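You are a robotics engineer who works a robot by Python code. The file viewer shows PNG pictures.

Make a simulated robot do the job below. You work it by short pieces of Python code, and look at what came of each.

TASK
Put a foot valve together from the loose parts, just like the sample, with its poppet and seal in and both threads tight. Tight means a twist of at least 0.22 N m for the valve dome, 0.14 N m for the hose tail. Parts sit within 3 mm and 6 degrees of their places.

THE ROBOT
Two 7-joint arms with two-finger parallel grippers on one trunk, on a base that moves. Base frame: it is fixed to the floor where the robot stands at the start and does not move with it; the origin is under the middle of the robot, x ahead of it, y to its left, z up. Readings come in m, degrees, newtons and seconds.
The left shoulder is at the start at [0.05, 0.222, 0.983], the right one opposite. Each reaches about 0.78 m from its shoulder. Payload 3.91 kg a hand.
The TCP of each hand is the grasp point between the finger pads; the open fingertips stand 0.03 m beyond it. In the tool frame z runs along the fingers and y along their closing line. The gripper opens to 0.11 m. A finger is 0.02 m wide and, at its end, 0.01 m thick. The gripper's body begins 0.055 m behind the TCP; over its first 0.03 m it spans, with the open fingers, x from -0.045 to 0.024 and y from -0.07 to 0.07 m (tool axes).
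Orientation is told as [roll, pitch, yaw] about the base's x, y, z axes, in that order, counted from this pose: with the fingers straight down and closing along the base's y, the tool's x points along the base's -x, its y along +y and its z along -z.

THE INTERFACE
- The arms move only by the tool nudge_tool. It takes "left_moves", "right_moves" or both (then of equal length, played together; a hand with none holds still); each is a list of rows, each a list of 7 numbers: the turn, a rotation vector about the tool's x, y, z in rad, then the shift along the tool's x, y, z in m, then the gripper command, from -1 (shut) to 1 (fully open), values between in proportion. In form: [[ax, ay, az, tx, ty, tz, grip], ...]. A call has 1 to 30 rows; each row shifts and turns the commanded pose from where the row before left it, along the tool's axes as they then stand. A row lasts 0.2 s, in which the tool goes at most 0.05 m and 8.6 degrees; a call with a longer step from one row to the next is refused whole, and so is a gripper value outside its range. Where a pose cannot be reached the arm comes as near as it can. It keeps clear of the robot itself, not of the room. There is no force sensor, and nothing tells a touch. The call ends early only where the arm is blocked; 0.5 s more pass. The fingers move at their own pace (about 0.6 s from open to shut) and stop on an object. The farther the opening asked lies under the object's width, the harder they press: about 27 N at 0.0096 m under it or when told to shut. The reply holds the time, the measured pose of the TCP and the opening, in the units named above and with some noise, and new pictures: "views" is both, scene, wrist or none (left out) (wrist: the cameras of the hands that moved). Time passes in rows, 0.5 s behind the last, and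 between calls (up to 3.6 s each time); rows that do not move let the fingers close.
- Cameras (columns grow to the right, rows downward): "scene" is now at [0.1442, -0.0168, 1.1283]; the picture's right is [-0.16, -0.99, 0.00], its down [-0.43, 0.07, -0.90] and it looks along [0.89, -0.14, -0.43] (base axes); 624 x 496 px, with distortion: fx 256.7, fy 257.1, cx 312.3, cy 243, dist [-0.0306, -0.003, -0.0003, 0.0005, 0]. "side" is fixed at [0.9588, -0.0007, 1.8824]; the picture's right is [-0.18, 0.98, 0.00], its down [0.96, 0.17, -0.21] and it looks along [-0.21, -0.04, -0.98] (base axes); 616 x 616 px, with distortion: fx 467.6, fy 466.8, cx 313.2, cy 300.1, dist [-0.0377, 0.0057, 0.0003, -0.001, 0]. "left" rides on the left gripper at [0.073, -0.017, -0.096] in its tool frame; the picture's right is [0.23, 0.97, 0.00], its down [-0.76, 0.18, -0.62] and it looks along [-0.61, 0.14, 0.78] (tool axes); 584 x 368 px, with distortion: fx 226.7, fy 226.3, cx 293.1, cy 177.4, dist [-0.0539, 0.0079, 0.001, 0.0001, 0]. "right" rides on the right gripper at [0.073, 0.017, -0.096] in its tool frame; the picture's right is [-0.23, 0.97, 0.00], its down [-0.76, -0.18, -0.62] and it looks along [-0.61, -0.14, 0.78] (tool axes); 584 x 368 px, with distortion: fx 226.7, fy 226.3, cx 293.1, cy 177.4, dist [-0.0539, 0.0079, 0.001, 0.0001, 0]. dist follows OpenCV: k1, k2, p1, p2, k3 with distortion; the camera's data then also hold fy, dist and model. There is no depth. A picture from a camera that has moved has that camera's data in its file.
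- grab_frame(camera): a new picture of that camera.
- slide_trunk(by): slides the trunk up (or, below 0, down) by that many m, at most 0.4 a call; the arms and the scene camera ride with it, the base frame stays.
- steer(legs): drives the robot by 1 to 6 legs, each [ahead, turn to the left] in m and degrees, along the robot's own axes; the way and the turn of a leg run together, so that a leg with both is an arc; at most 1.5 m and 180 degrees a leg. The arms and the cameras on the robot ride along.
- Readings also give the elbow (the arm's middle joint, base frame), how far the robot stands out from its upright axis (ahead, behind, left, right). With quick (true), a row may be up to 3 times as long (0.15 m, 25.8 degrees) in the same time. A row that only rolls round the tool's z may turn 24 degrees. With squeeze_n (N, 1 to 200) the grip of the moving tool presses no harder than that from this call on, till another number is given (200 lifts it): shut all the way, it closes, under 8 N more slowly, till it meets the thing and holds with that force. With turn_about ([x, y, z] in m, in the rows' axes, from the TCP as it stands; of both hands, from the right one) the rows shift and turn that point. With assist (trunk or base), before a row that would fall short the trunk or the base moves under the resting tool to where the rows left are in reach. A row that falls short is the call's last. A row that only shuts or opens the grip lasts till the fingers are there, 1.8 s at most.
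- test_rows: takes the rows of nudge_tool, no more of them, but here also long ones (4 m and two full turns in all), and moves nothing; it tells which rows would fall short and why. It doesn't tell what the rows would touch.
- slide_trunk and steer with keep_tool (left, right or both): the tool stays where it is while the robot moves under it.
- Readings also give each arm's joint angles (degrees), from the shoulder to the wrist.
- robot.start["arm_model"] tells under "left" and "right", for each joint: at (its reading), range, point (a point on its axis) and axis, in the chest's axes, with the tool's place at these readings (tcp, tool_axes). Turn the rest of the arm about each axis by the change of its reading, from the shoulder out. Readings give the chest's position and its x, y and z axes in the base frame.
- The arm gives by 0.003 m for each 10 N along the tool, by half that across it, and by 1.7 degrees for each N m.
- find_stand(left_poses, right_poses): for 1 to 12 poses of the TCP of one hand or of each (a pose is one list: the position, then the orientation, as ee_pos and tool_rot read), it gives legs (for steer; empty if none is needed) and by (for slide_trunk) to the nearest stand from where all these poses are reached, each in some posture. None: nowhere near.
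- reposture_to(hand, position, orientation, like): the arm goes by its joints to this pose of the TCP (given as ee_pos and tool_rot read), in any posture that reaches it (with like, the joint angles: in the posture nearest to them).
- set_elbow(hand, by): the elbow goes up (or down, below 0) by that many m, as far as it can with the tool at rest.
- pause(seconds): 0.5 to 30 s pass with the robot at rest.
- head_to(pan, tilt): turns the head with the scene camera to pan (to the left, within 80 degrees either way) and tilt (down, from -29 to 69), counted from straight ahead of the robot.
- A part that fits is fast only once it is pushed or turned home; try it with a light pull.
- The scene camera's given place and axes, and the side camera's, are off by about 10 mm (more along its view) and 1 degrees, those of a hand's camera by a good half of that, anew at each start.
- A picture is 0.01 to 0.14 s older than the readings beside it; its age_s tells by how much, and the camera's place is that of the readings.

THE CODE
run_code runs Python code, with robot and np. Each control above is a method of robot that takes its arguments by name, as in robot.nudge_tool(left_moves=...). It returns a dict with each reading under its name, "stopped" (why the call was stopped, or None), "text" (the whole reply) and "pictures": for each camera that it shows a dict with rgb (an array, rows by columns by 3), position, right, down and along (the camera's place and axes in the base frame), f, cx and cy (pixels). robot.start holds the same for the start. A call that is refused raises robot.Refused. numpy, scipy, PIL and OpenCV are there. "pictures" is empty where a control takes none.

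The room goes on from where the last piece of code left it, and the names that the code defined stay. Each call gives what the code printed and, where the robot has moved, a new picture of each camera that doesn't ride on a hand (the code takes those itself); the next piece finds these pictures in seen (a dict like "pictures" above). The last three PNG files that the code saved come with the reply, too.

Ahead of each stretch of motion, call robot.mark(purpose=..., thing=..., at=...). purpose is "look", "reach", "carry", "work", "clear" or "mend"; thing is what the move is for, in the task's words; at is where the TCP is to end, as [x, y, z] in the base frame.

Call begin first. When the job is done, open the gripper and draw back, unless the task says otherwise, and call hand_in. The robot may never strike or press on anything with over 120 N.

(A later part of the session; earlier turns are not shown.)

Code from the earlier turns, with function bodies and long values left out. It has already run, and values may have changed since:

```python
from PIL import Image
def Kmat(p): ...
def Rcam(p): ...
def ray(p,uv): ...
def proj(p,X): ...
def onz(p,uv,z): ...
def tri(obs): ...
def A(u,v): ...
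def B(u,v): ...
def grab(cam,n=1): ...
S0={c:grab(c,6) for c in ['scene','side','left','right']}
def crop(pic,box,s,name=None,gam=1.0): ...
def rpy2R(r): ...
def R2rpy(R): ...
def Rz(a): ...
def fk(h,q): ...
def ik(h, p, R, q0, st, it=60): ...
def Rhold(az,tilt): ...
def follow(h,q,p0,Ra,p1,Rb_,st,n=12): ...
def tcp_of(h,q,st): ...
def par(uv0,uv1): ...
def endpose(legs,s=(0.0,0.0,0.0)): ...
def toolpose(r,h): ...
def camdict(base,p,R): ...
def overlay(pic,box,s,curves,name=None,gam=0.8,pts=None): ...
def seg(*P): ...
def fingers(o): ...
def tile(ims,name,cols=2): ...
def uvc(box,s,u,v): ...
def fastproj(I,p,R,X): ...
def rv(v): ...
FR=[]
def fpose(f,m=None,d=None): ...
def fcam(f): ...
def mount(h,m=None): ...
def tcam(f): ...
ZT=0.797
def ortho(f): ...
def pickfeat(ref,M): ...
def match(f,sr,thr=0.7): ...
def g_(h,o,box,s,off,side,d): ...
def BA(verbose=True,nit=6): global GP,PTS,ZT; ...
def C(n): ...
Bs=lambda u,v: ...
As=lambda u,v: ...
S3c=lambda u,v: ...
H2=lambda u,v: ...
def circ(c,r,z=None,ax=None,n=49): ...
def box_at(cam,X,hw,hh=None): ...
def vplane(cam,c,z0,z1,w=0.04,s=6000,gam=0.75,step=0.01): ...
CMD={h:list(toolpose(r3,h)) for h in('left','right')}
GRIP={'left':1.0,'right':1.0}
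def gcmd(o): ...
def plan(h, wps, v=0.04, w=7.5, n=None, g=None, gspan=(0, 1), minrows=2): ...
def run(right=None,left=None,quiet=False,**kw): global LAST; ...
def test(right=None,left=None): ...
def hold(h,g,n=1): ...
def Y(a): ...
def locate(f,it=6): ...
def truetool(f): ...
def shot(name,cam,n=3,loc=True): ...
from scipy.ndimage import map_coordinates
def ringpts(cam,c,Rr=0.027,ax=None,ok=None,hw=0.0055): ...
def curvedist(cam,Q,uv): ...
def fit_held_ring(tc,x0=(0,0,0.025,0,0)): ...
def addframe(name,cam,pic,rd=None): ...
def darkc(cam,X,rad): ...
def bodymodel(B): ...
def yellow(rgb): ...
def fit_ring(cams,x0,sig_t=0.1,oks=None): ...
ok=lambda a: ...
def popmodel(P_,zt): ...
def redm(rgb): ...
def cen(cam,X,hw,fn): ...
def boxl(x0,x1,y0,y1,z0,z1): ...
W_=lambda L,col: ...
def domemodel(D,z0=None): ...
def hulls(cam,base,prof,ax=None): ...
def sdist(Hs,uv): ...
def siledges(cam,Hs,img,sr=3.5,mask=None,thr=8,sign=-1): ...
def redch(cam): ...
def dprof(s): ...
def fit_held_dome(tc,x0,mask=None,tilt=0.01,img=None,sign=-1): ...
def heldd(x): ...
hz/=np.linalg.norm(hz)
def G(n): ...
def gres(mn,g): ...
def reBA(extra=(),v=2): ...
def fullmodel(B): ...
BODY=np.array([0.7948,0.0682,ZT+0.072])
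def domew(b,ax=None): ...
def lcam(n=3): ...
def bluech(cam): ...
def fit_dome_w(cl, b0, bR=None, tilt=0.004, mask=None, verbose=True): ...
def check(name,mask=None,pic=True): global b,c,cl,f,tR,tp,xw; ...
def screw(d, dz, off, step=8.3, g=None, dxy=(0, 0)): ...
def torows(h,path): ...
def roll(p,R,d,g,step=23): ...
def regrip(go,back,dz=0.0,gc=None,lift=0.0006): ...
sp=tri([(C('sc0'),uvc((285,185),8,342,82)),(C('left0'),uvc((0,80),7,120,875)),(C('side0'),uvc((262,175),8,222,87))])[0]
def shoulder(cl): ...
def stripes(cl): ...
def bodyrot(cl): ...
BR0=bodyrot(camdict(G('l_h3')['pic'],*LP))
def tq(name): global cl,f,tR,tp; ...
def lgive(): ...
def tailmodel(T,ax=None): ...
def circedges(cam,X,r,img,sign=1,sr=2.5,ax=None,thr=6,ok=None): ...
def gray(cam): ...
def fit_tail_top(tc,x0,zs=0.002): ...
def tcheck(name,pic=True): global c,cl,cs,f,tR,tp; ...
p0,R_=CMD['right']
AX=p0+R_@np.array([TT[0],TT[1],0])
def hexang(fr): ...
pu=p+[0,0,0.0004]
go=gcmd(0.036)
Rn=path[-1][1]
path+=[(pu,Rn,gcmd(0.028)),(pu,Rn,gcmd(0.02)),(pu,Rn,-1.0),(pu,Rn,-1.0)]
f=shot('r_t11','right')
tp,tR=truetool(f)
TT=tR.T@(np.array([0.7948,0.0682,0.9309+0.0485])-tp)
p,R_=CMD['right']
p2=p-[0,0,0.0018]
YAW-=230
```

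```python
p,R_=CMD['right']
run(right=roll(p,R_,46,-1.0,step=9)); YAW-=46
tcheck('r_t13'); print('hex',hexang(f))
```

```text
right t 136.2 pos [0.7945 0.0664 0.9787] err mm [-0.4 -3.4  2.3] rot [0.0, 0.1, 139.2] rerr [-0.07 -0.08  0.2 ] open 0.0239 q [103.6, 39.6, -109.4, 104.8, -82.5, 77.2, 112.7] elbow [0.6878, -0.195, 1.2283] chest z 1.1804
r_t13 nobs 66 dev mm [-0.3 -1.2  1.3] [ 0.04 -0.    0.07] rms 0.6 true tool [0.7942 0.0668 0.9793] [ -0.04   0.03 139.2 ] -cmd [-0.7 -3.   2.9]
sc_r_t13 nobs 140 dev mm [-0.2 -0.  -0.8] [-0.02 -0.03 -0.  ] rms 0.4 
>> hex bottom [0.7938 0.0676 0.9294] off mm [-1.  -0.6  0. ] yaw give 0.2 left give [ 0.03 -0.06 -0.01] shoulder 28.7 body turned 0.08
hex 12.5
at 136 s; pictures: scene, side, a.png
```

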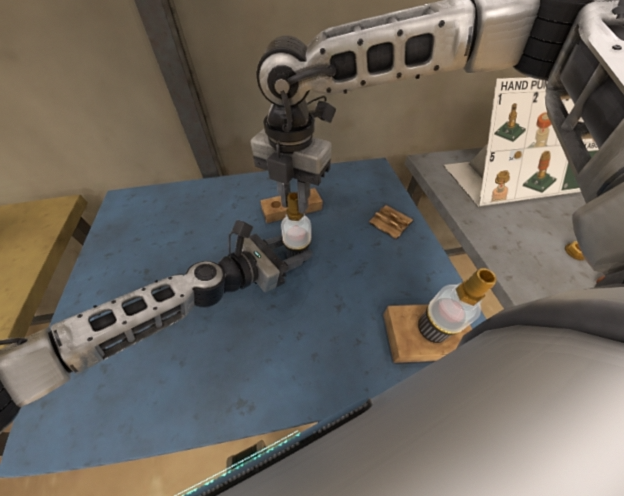

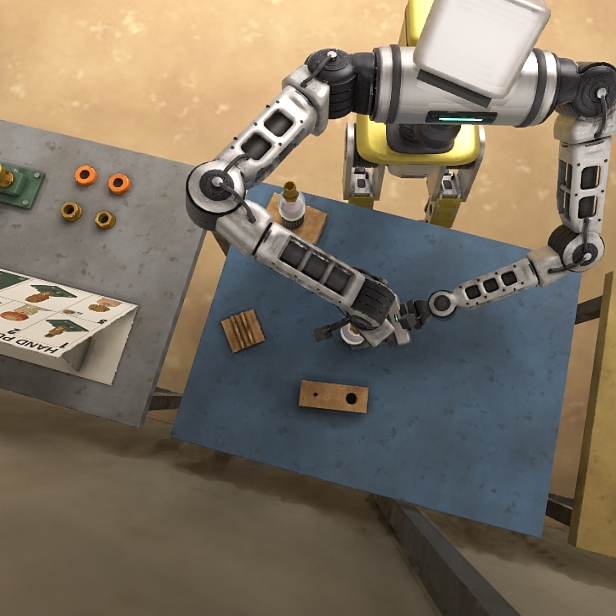

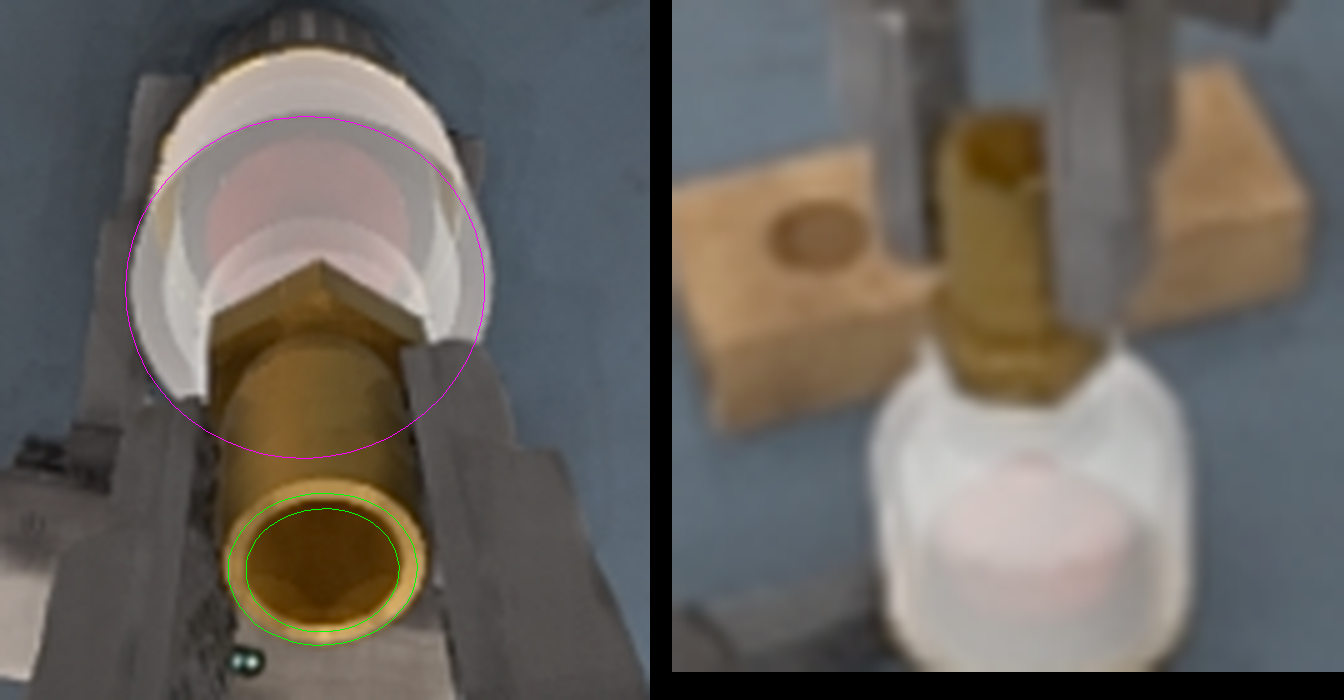

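```python
p,R_=CMD['right']
run(right=roll(p,R_,52,-1.0,step=9)); YAW-=52
tcheck('r_t14'); print('hex',hexang(f))
```

```text
right t 138.1 pos [0.7945 0.0676 0.9795] err mm [-0.4 -2.2  3.1] rot [0.0, 0.3, 86.8] rerr [-0.3   0.02 -0.2 ] open 0.0239 q [104.6, 38.7, -111.2, 104.6, -81.8, 76.1, 165.1] elbow [0.6887, -0.1905, 1.2361] chest z 1.1822
r_t14 nobs 42 dev mm [-0.2 -0.3  0.7] [-0.12  0.05 -0.02] rms 0.52 true tool [0.7945 0.0684 0.9791] [ 0.04  0.28 86.86] -cmd [-0.4 -1.4  2.7]
sc_r_t14 nobs 139 dev mm [-0.3 -0.2 -1. ] [-0.01 -0.03 -0.  ] rms 0.43 
>> hex bottom [0.7948 0.069  0.9292] off mm [-0.   0.8 -0.2] yaw give -0.14 left give [-0.26  0.08  0.03] shoulder 28.6 body turned 0.04
hex 8.5
at 138 s; pictures: scene, side, a.png
```

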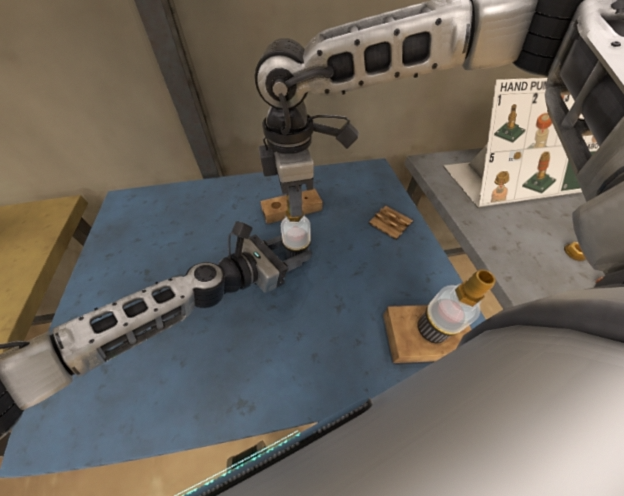

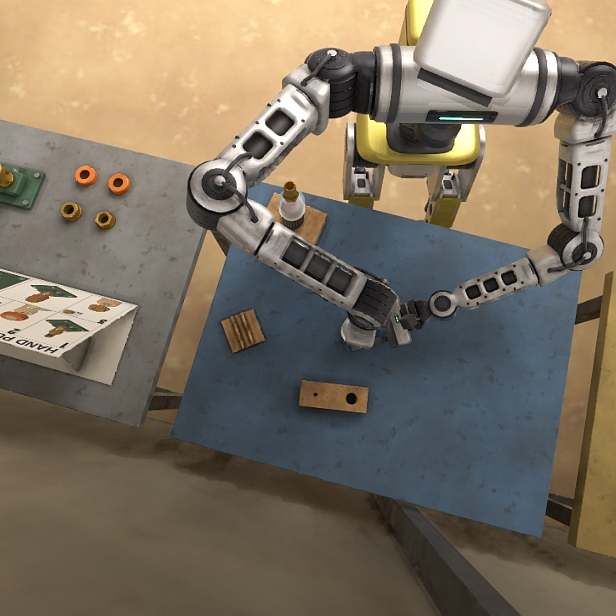

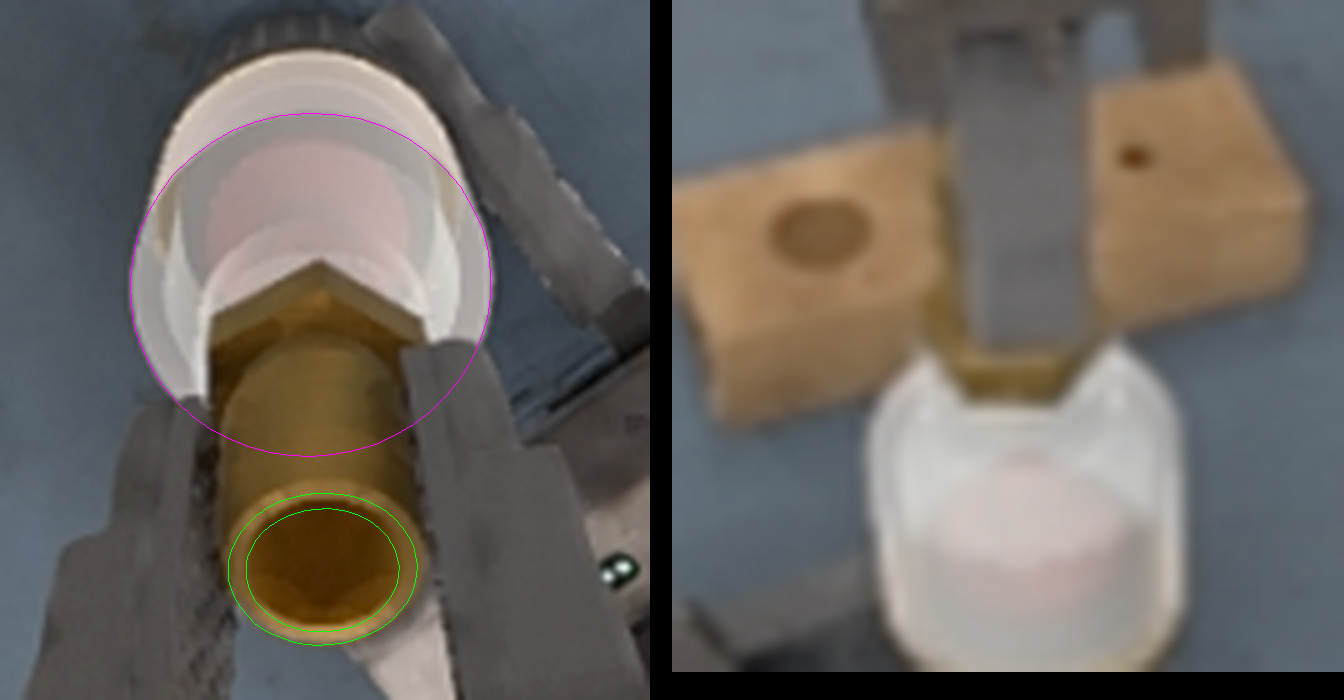

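```python
p,R_=CMD['right']; pu=p+[0,0,0.0002]; go=gcmd(0.036)
path=[(pu,R_,gcmd(0.03)),(pu,R_,go)]+roll(pu,R_,-220,go); Rn=path[-1][1]
path+=[(pu,Rn,gcmd(0.028)),(pu,Rn,gcmd(0.02)),(pu,Rn,-1.0),(pu,Rn,-1.0)]
run(right=path); YAW+=220
f=shot('r_t15','right'); tp,tR=truetool(f); TT=tR.T@(np.array([0.7948,0.0682,0.9291+0.0485])-tp); print(TT,'hex',hexang(f),'left give',lgive())
crop(f['pic'],(240,55,370,195),5,'b.png',0.8)
p,R_=CMD['right']; p2=p-[0,0,0.001]
run(right=[(p2,R_,-1.0)]+roll(p2,R_,110,-1.0,step=12)); YAW-=110
tcheck('r_t16'); print('hex',hexang(f))
```

```text
right t 142.6 pos [0.7945 0.0676 0.9781] err mm [-0.4 -2.2  1.5] rot [0.0, -0.1, -52.7] rerr [-0.08 -0.06  0.3 ] open 0.0238 q [98.8, 40.3, -103.6, 104.6, -85.5, 80.8, -54.7] elbow [0.6891, -0.1989, 1.2132] chest z 1.1804
r_t15 nobs 36 dev mm [ 0.9 -0.3  0.7] [-0.04 -0.03  0.06] rms 0.52 true tool [0.7956 0.0682 0.9784] [ -0.02  -0.15 -52.83] -cmd [ 0.7 -1.6  1.8]
[ 0.0005 -0.0006  0.0008] hex -5.5 left give [-0.05  0.11 -0.18]
right t 145.2 pos [0.7942 0.067  0.9785] err mm [-0.7 -2.8  2.9] rot [-0.1, -0.1, -162.4] rerr [0.07 0.13 0.6 ] open 0.0239 q [101.5, 39.9, -106.7, 104.7, -83.7, 78.9, 54.5] elbow [0.6877, -0.1967, 1.2229] chest z 1.1794
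r_t16 nobs 46 dev mm [ 0.  -0.4  0.5] [-0.07  0.02  0.29] rms 0.55 true tool [0.7942 0.0675 0.9779] [   0.02   -0.16 -162.3 ] -cmd [-0.7 -2.4  2.3]
sc_r_t16 nobs 141 dev mm [-0.2 -0.1 -0.7] [-0.02 -0.02 -0.01] rms 0.48 
>> hex bottom [0.7943 0.0681 0.9286] off mm [-0.5 -0.1 -0.8] yaw give 0.7 left give [ 0.17  0.11 -0.7 ] shoulder 28.65 body turned 0.06
hex -12.5
at 145 s; pictures: scene, side, b.png, a.png
```

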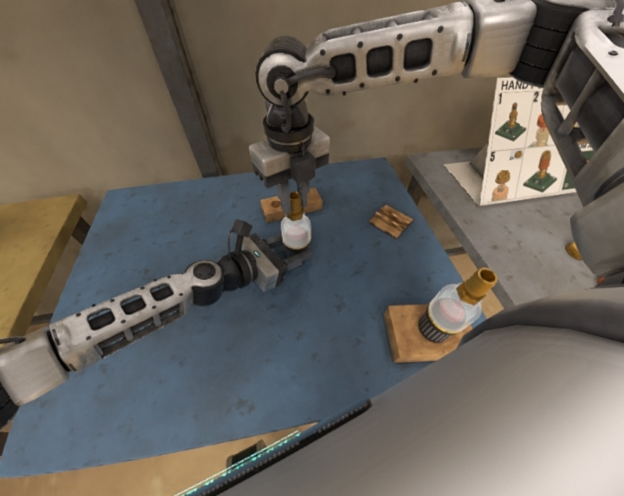

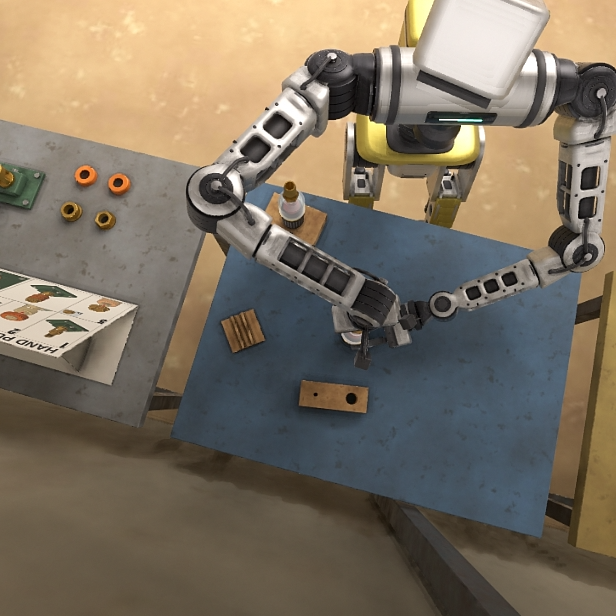

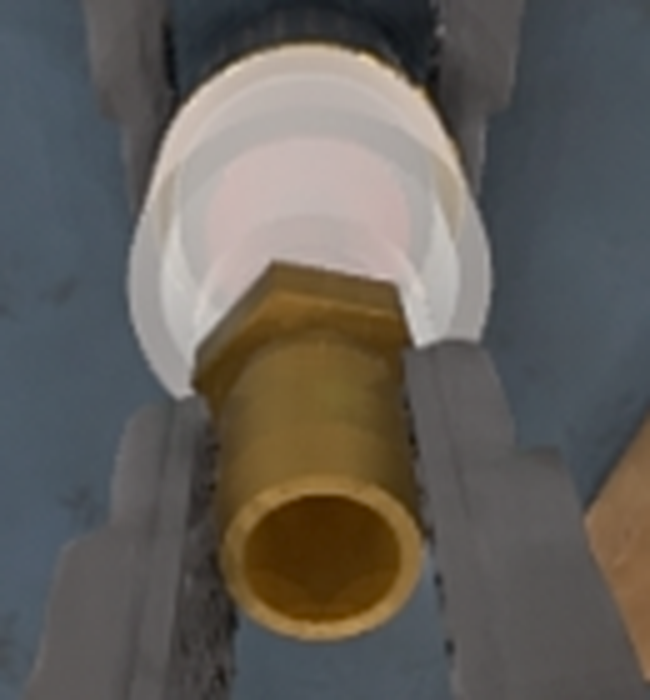

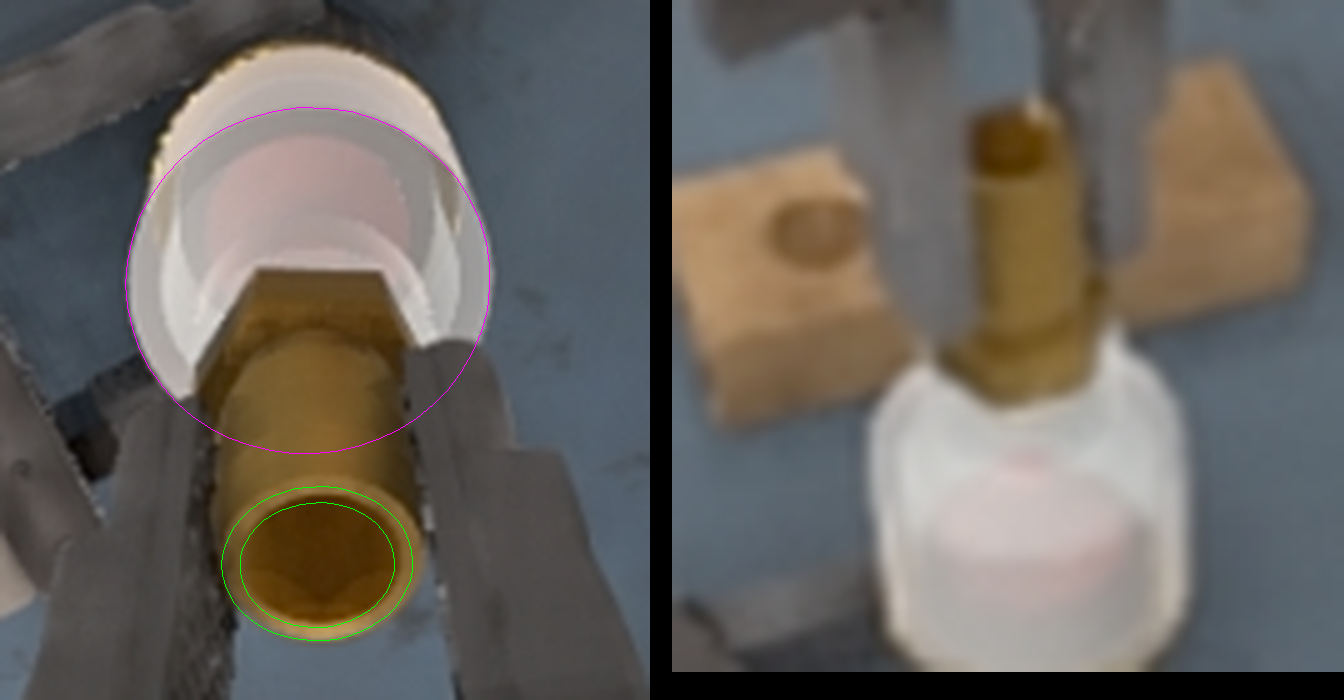

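```python
robot.mark(purpose="clear",thing="hose tail",at=[0.76,-0.05,1.11])
p,R_=CMD['right']; p=p+[0,0,0.0003]
run(right=[(p,R_,gcmd(0.03)),(p,R_,gcmd(0.045))])
tcheck('r_t17',pic=False); print('hex',hexang(f)); crop(f['pic'],(240,55,370,195),5,'b.png',0.8)
path=plan('right',[((p[0],p[1],1.04),R_),((0.785,0.03,1.09),R_),((0.76,-0.05,1.11),R_)],v=0.03,g=1.0,gspan=(0.1,0.8))
run(right=path)
cl=lcam(); print(shoulder(cl),bodyrot(cl)-BR0,lgive()); crop(cl,(200,0,420,200),5,'a.png',0.8)
```

```text
right t 146.2 pos [0.7943 0.0669 0.9785] err mm [-0.6 -2.9  2.6] rot [0.0, -0.1, -163.1] rerr [-0.03  0.1  -0.1 ] open 0.0451 q [101.5, 39.9, -106.7, 104.7, -83.6, 78.9, 55.4] elbow [0.6877, -0.1967, 1.2229] chest z 1.1795
r_t17 nobs 43 dev mm [ 0.3 -1.   0.6] [ 0.01  0.1  -0.14] rms 0.51 true tool [0.7944 0.0673 0.9779] [   0.01   -0.19 -163.26] -cmd [-0.5 -2.5  2. ]
sc_r_t17 nobs 140 dev mm [-0.2 -0.  -0.9] [-0.03 -0.04 -0.01] rms 0.43 
>> hex bottom [0.7945 0.068  0.9286] off mm [-0.3 -0.2 -0.8] yaw give -0.26 left give [ 0.08  0.07 -0.1 ] shoulder 28.65 body turned 0.07
hex -13.5
right t 148.6 pos [ 0.7617 -0.0518  1.1131] err mm [ 1.7 -1.8  3.1] rot [-0.2, -0.1, -162.7] rerr [0.16 0.15 0.3 ] open 0.11 q [118.8, 62.3, -100.3, 113.0, -71.6, 98.9, 43.0] elbow [0.6053, -0.2893, 1.2561] chest z 1.1816
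[28.59 57.84 56.32] 0.043322415701829486 [0.09 0.04 0.2 ]
at 149 s; pictures: scene, side, b.png, a.png
```

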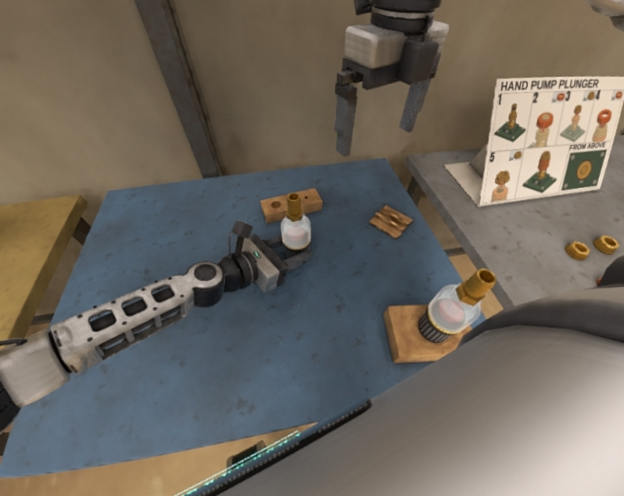

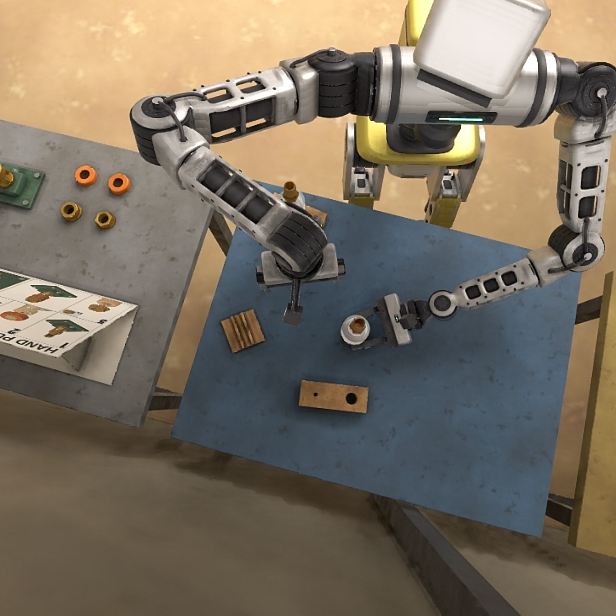

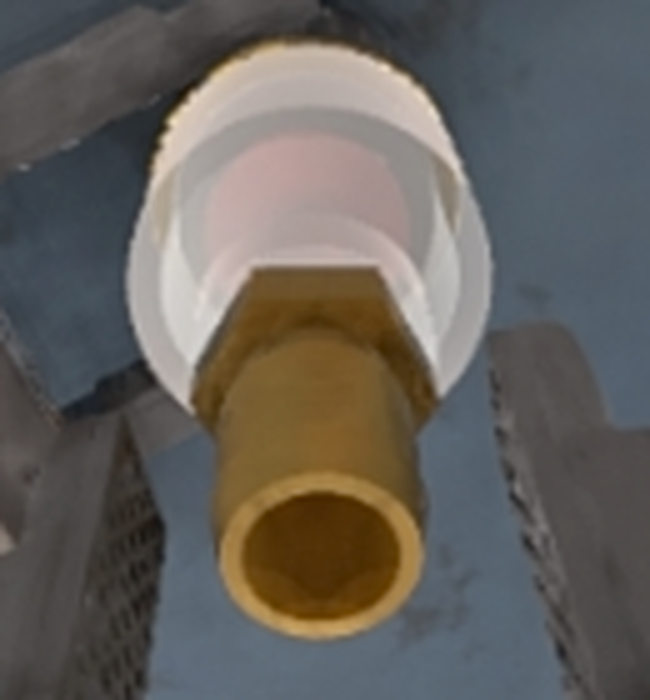

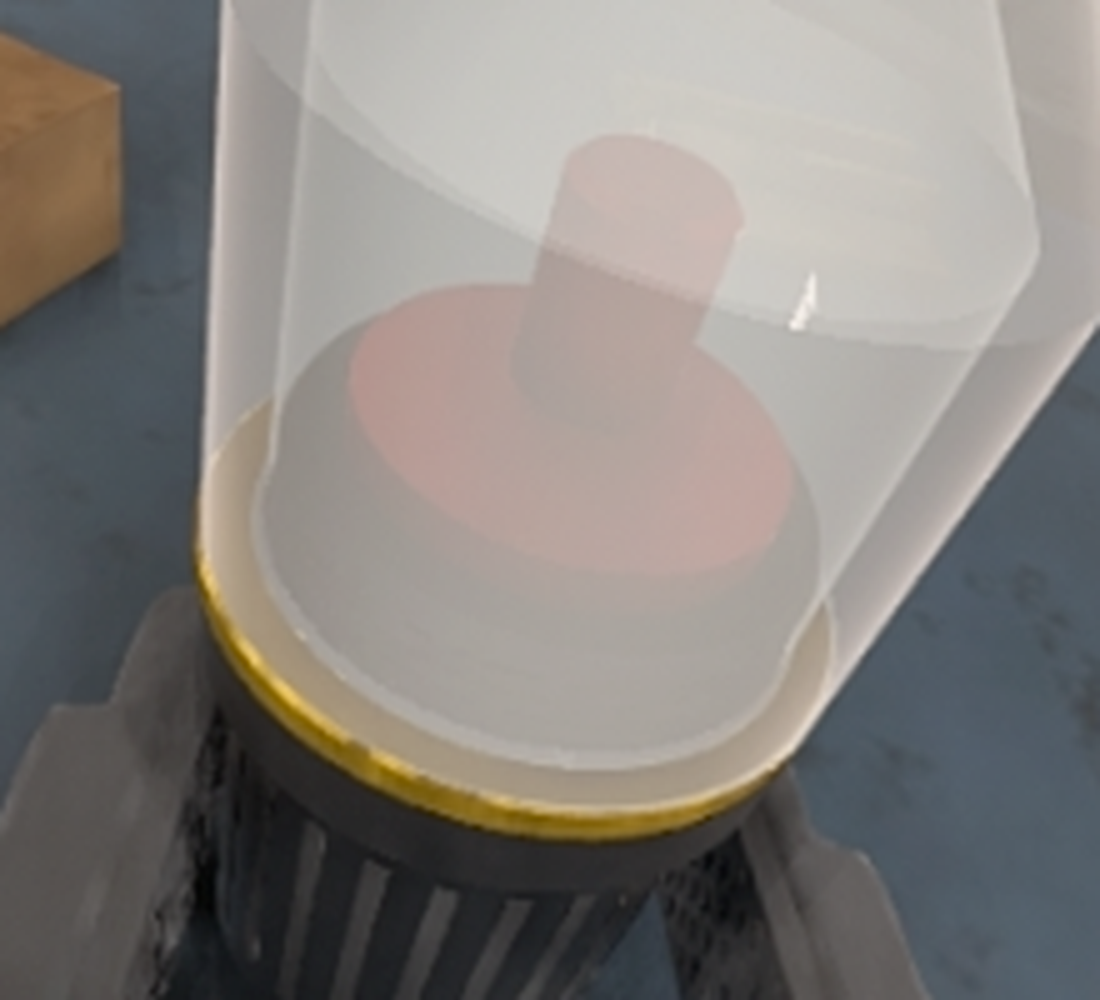

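```python
p,R_=CMD['left']; end=p-0.17*hz+[0,0,0.10]
robot.mark(purpose="clear",thing="foot valve",at=end.tolist())
path=[(p,R_,gcmd(0.054)),(p,R_,gcmd(0.062)),(p,R_,gcmd(0.078))]; GRIP['left']=gcmd(0.078)
path+=plan('left',[(p-0.06*hz+[0,0,0.012],R_),(end,R_)],v=0.025,g=1.0,gspan=(0,0.5))
test(left=path); run(left=path,squeeze_n=200)
fl=shot('l_end','left'); cl=fcam(fl); fs=shot('sc_end','scene'); cs=fcam(fs); sdn=camdict(grab('side',4),*fpose(FR[0]))
ims=[vplane(cs,BODY,ZT-0.035,ZT+0.2,s=5000),vplane(C('sc1'),sp,0.8402-0.035,0.8402+0.2,s=5000),vplane(cl,BODY,ZT-0.035,ZT+0.2,s=5000)]
tile(ims,'a.png',3)
top=np.array([BODY[0],BODY[1],0.977]); print(tri([(cc,darkc(cc,top,0.011)) for cc in(cs,sdn)]),'sample height',sp[2]-0.8402,'table',ZT)
crop(cl,(0,0,584,368),2,'b.png')
d=np.abs(sdn['rgb'].astype(int)-S0['side']['rgb'].astype(int)).mean(2); Image.fromarray(np.clip(d*4,0,255).astype(np.uint8)).save('c.png')
```

```text
every row is in reach
left t 152.3 pos [0.7155 0.2349 0.9351] err mm [ 0.9 -1.9 -0.4] rot [-1.1, 72.0, 113.9] rerr [ 0.14 -0.31 -0.05] open 0.1097 q [62.8, 52.7, -97.3, 117.1, 139.6, -4.1, 99.9] elbow [0.4886, 0.6289, 1.0899] chest z 1.1816
l_end nobs 58 dev mm [ 0.2 -0.1  0.6] [ 0.01 -0.15  0.06] rms 0.5 true tool [0.7153 0.2363 0.9359] [ -1.15  72.07 113.97] -cmd [ 0.8 -0.6  0.4]
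sc_end nobs 139 dev mm [-0.3 -0.1 -0.8] [-0.02 -0.03 -0.02] rms 0.42 
(array([0.7926, 0.0684, 0.9768]), [array([ 0.1, -0. ]), array([0.1, 0. ])]) sample height 0.17538067067852225 table 0.8002349970260179
at 152 s; pictures: scene, side, a.png, b.png, c.png
```

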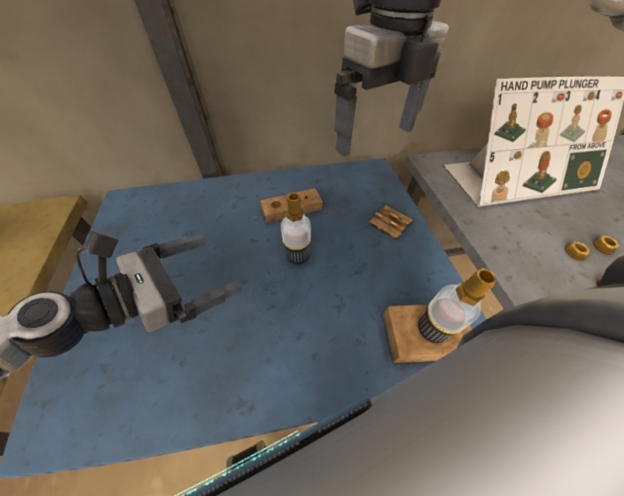

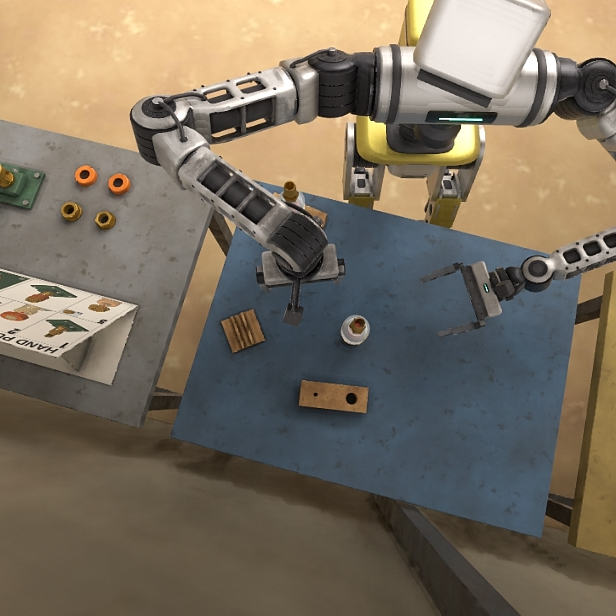

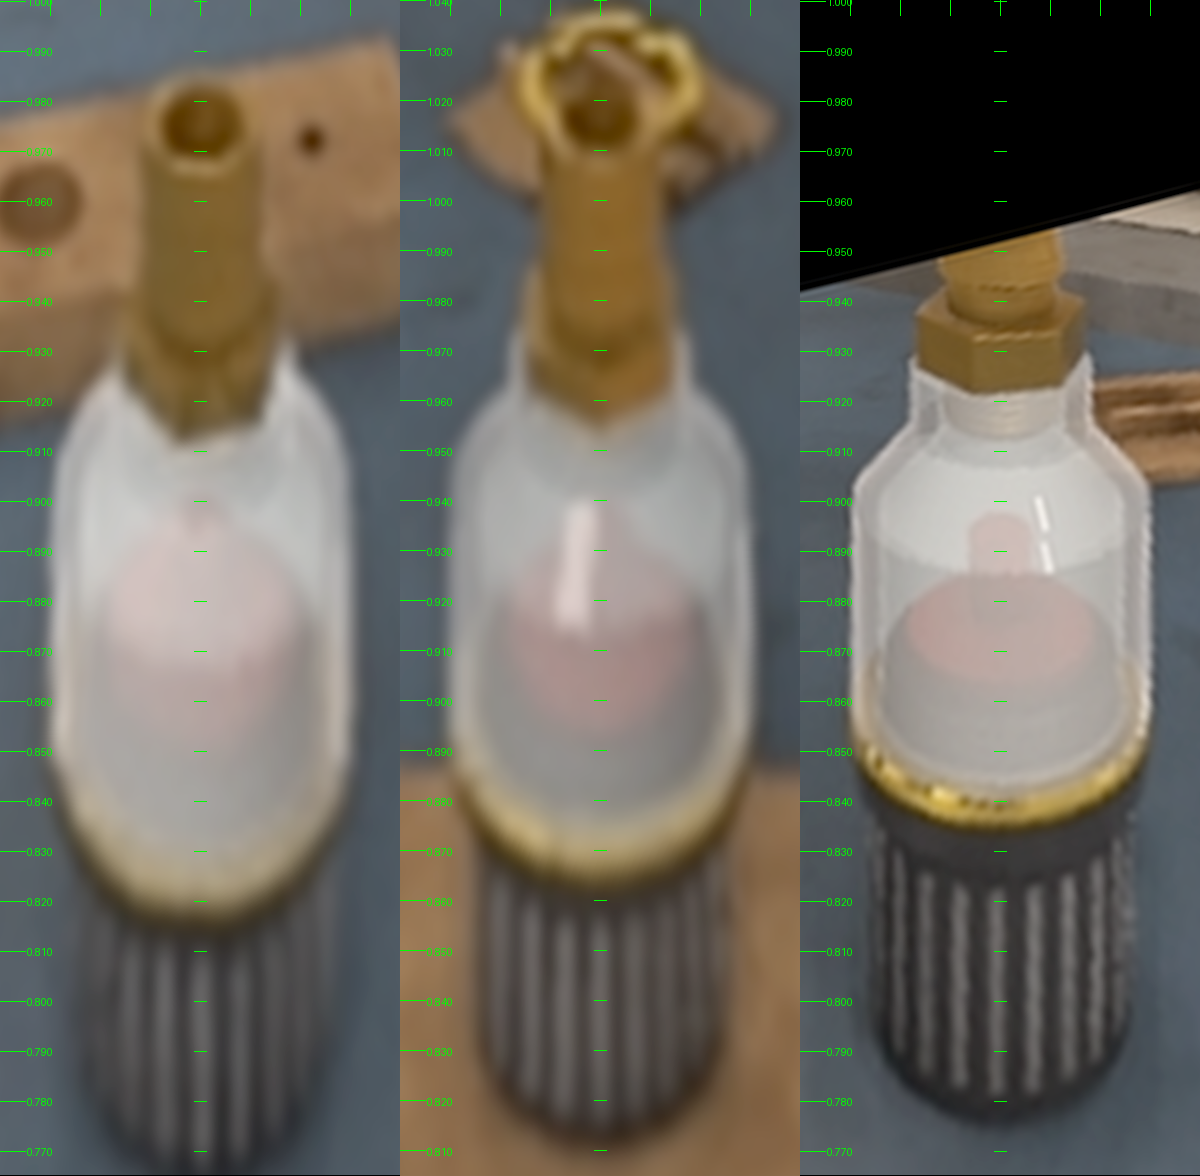

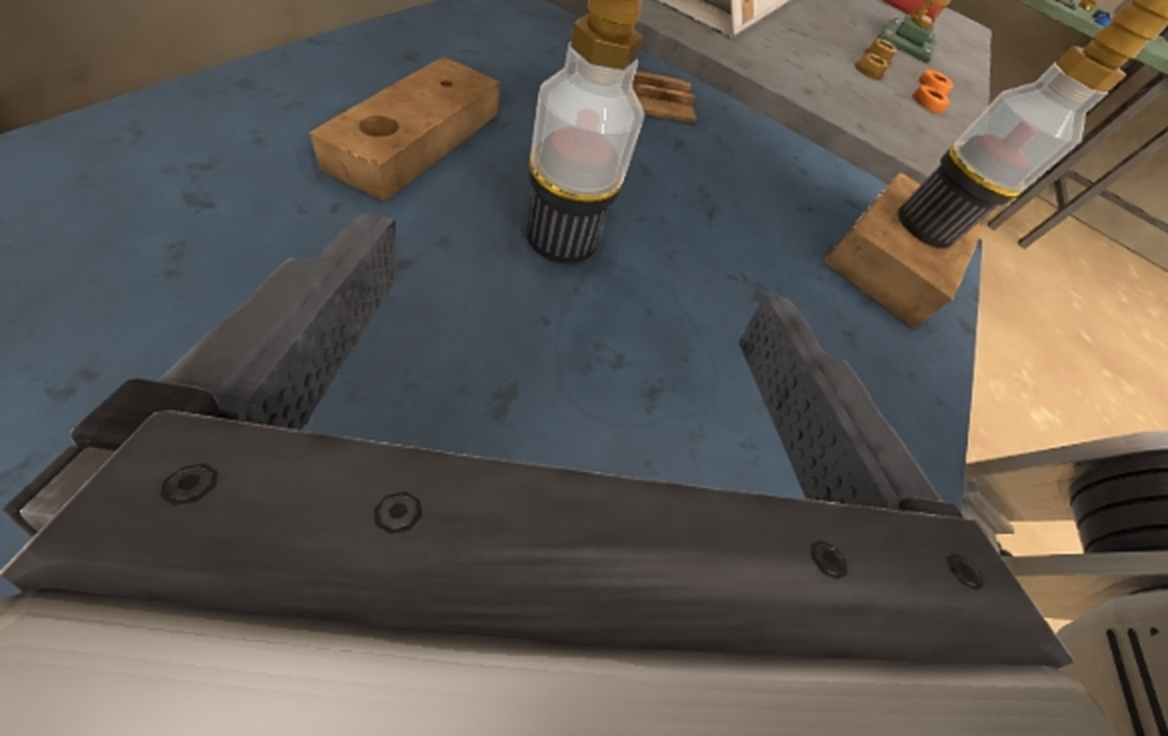

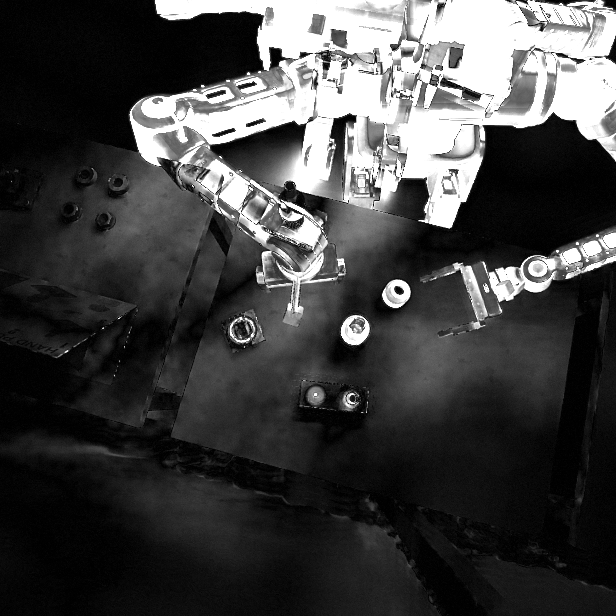

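Request:
hand_in()

```text
Handed in.
```

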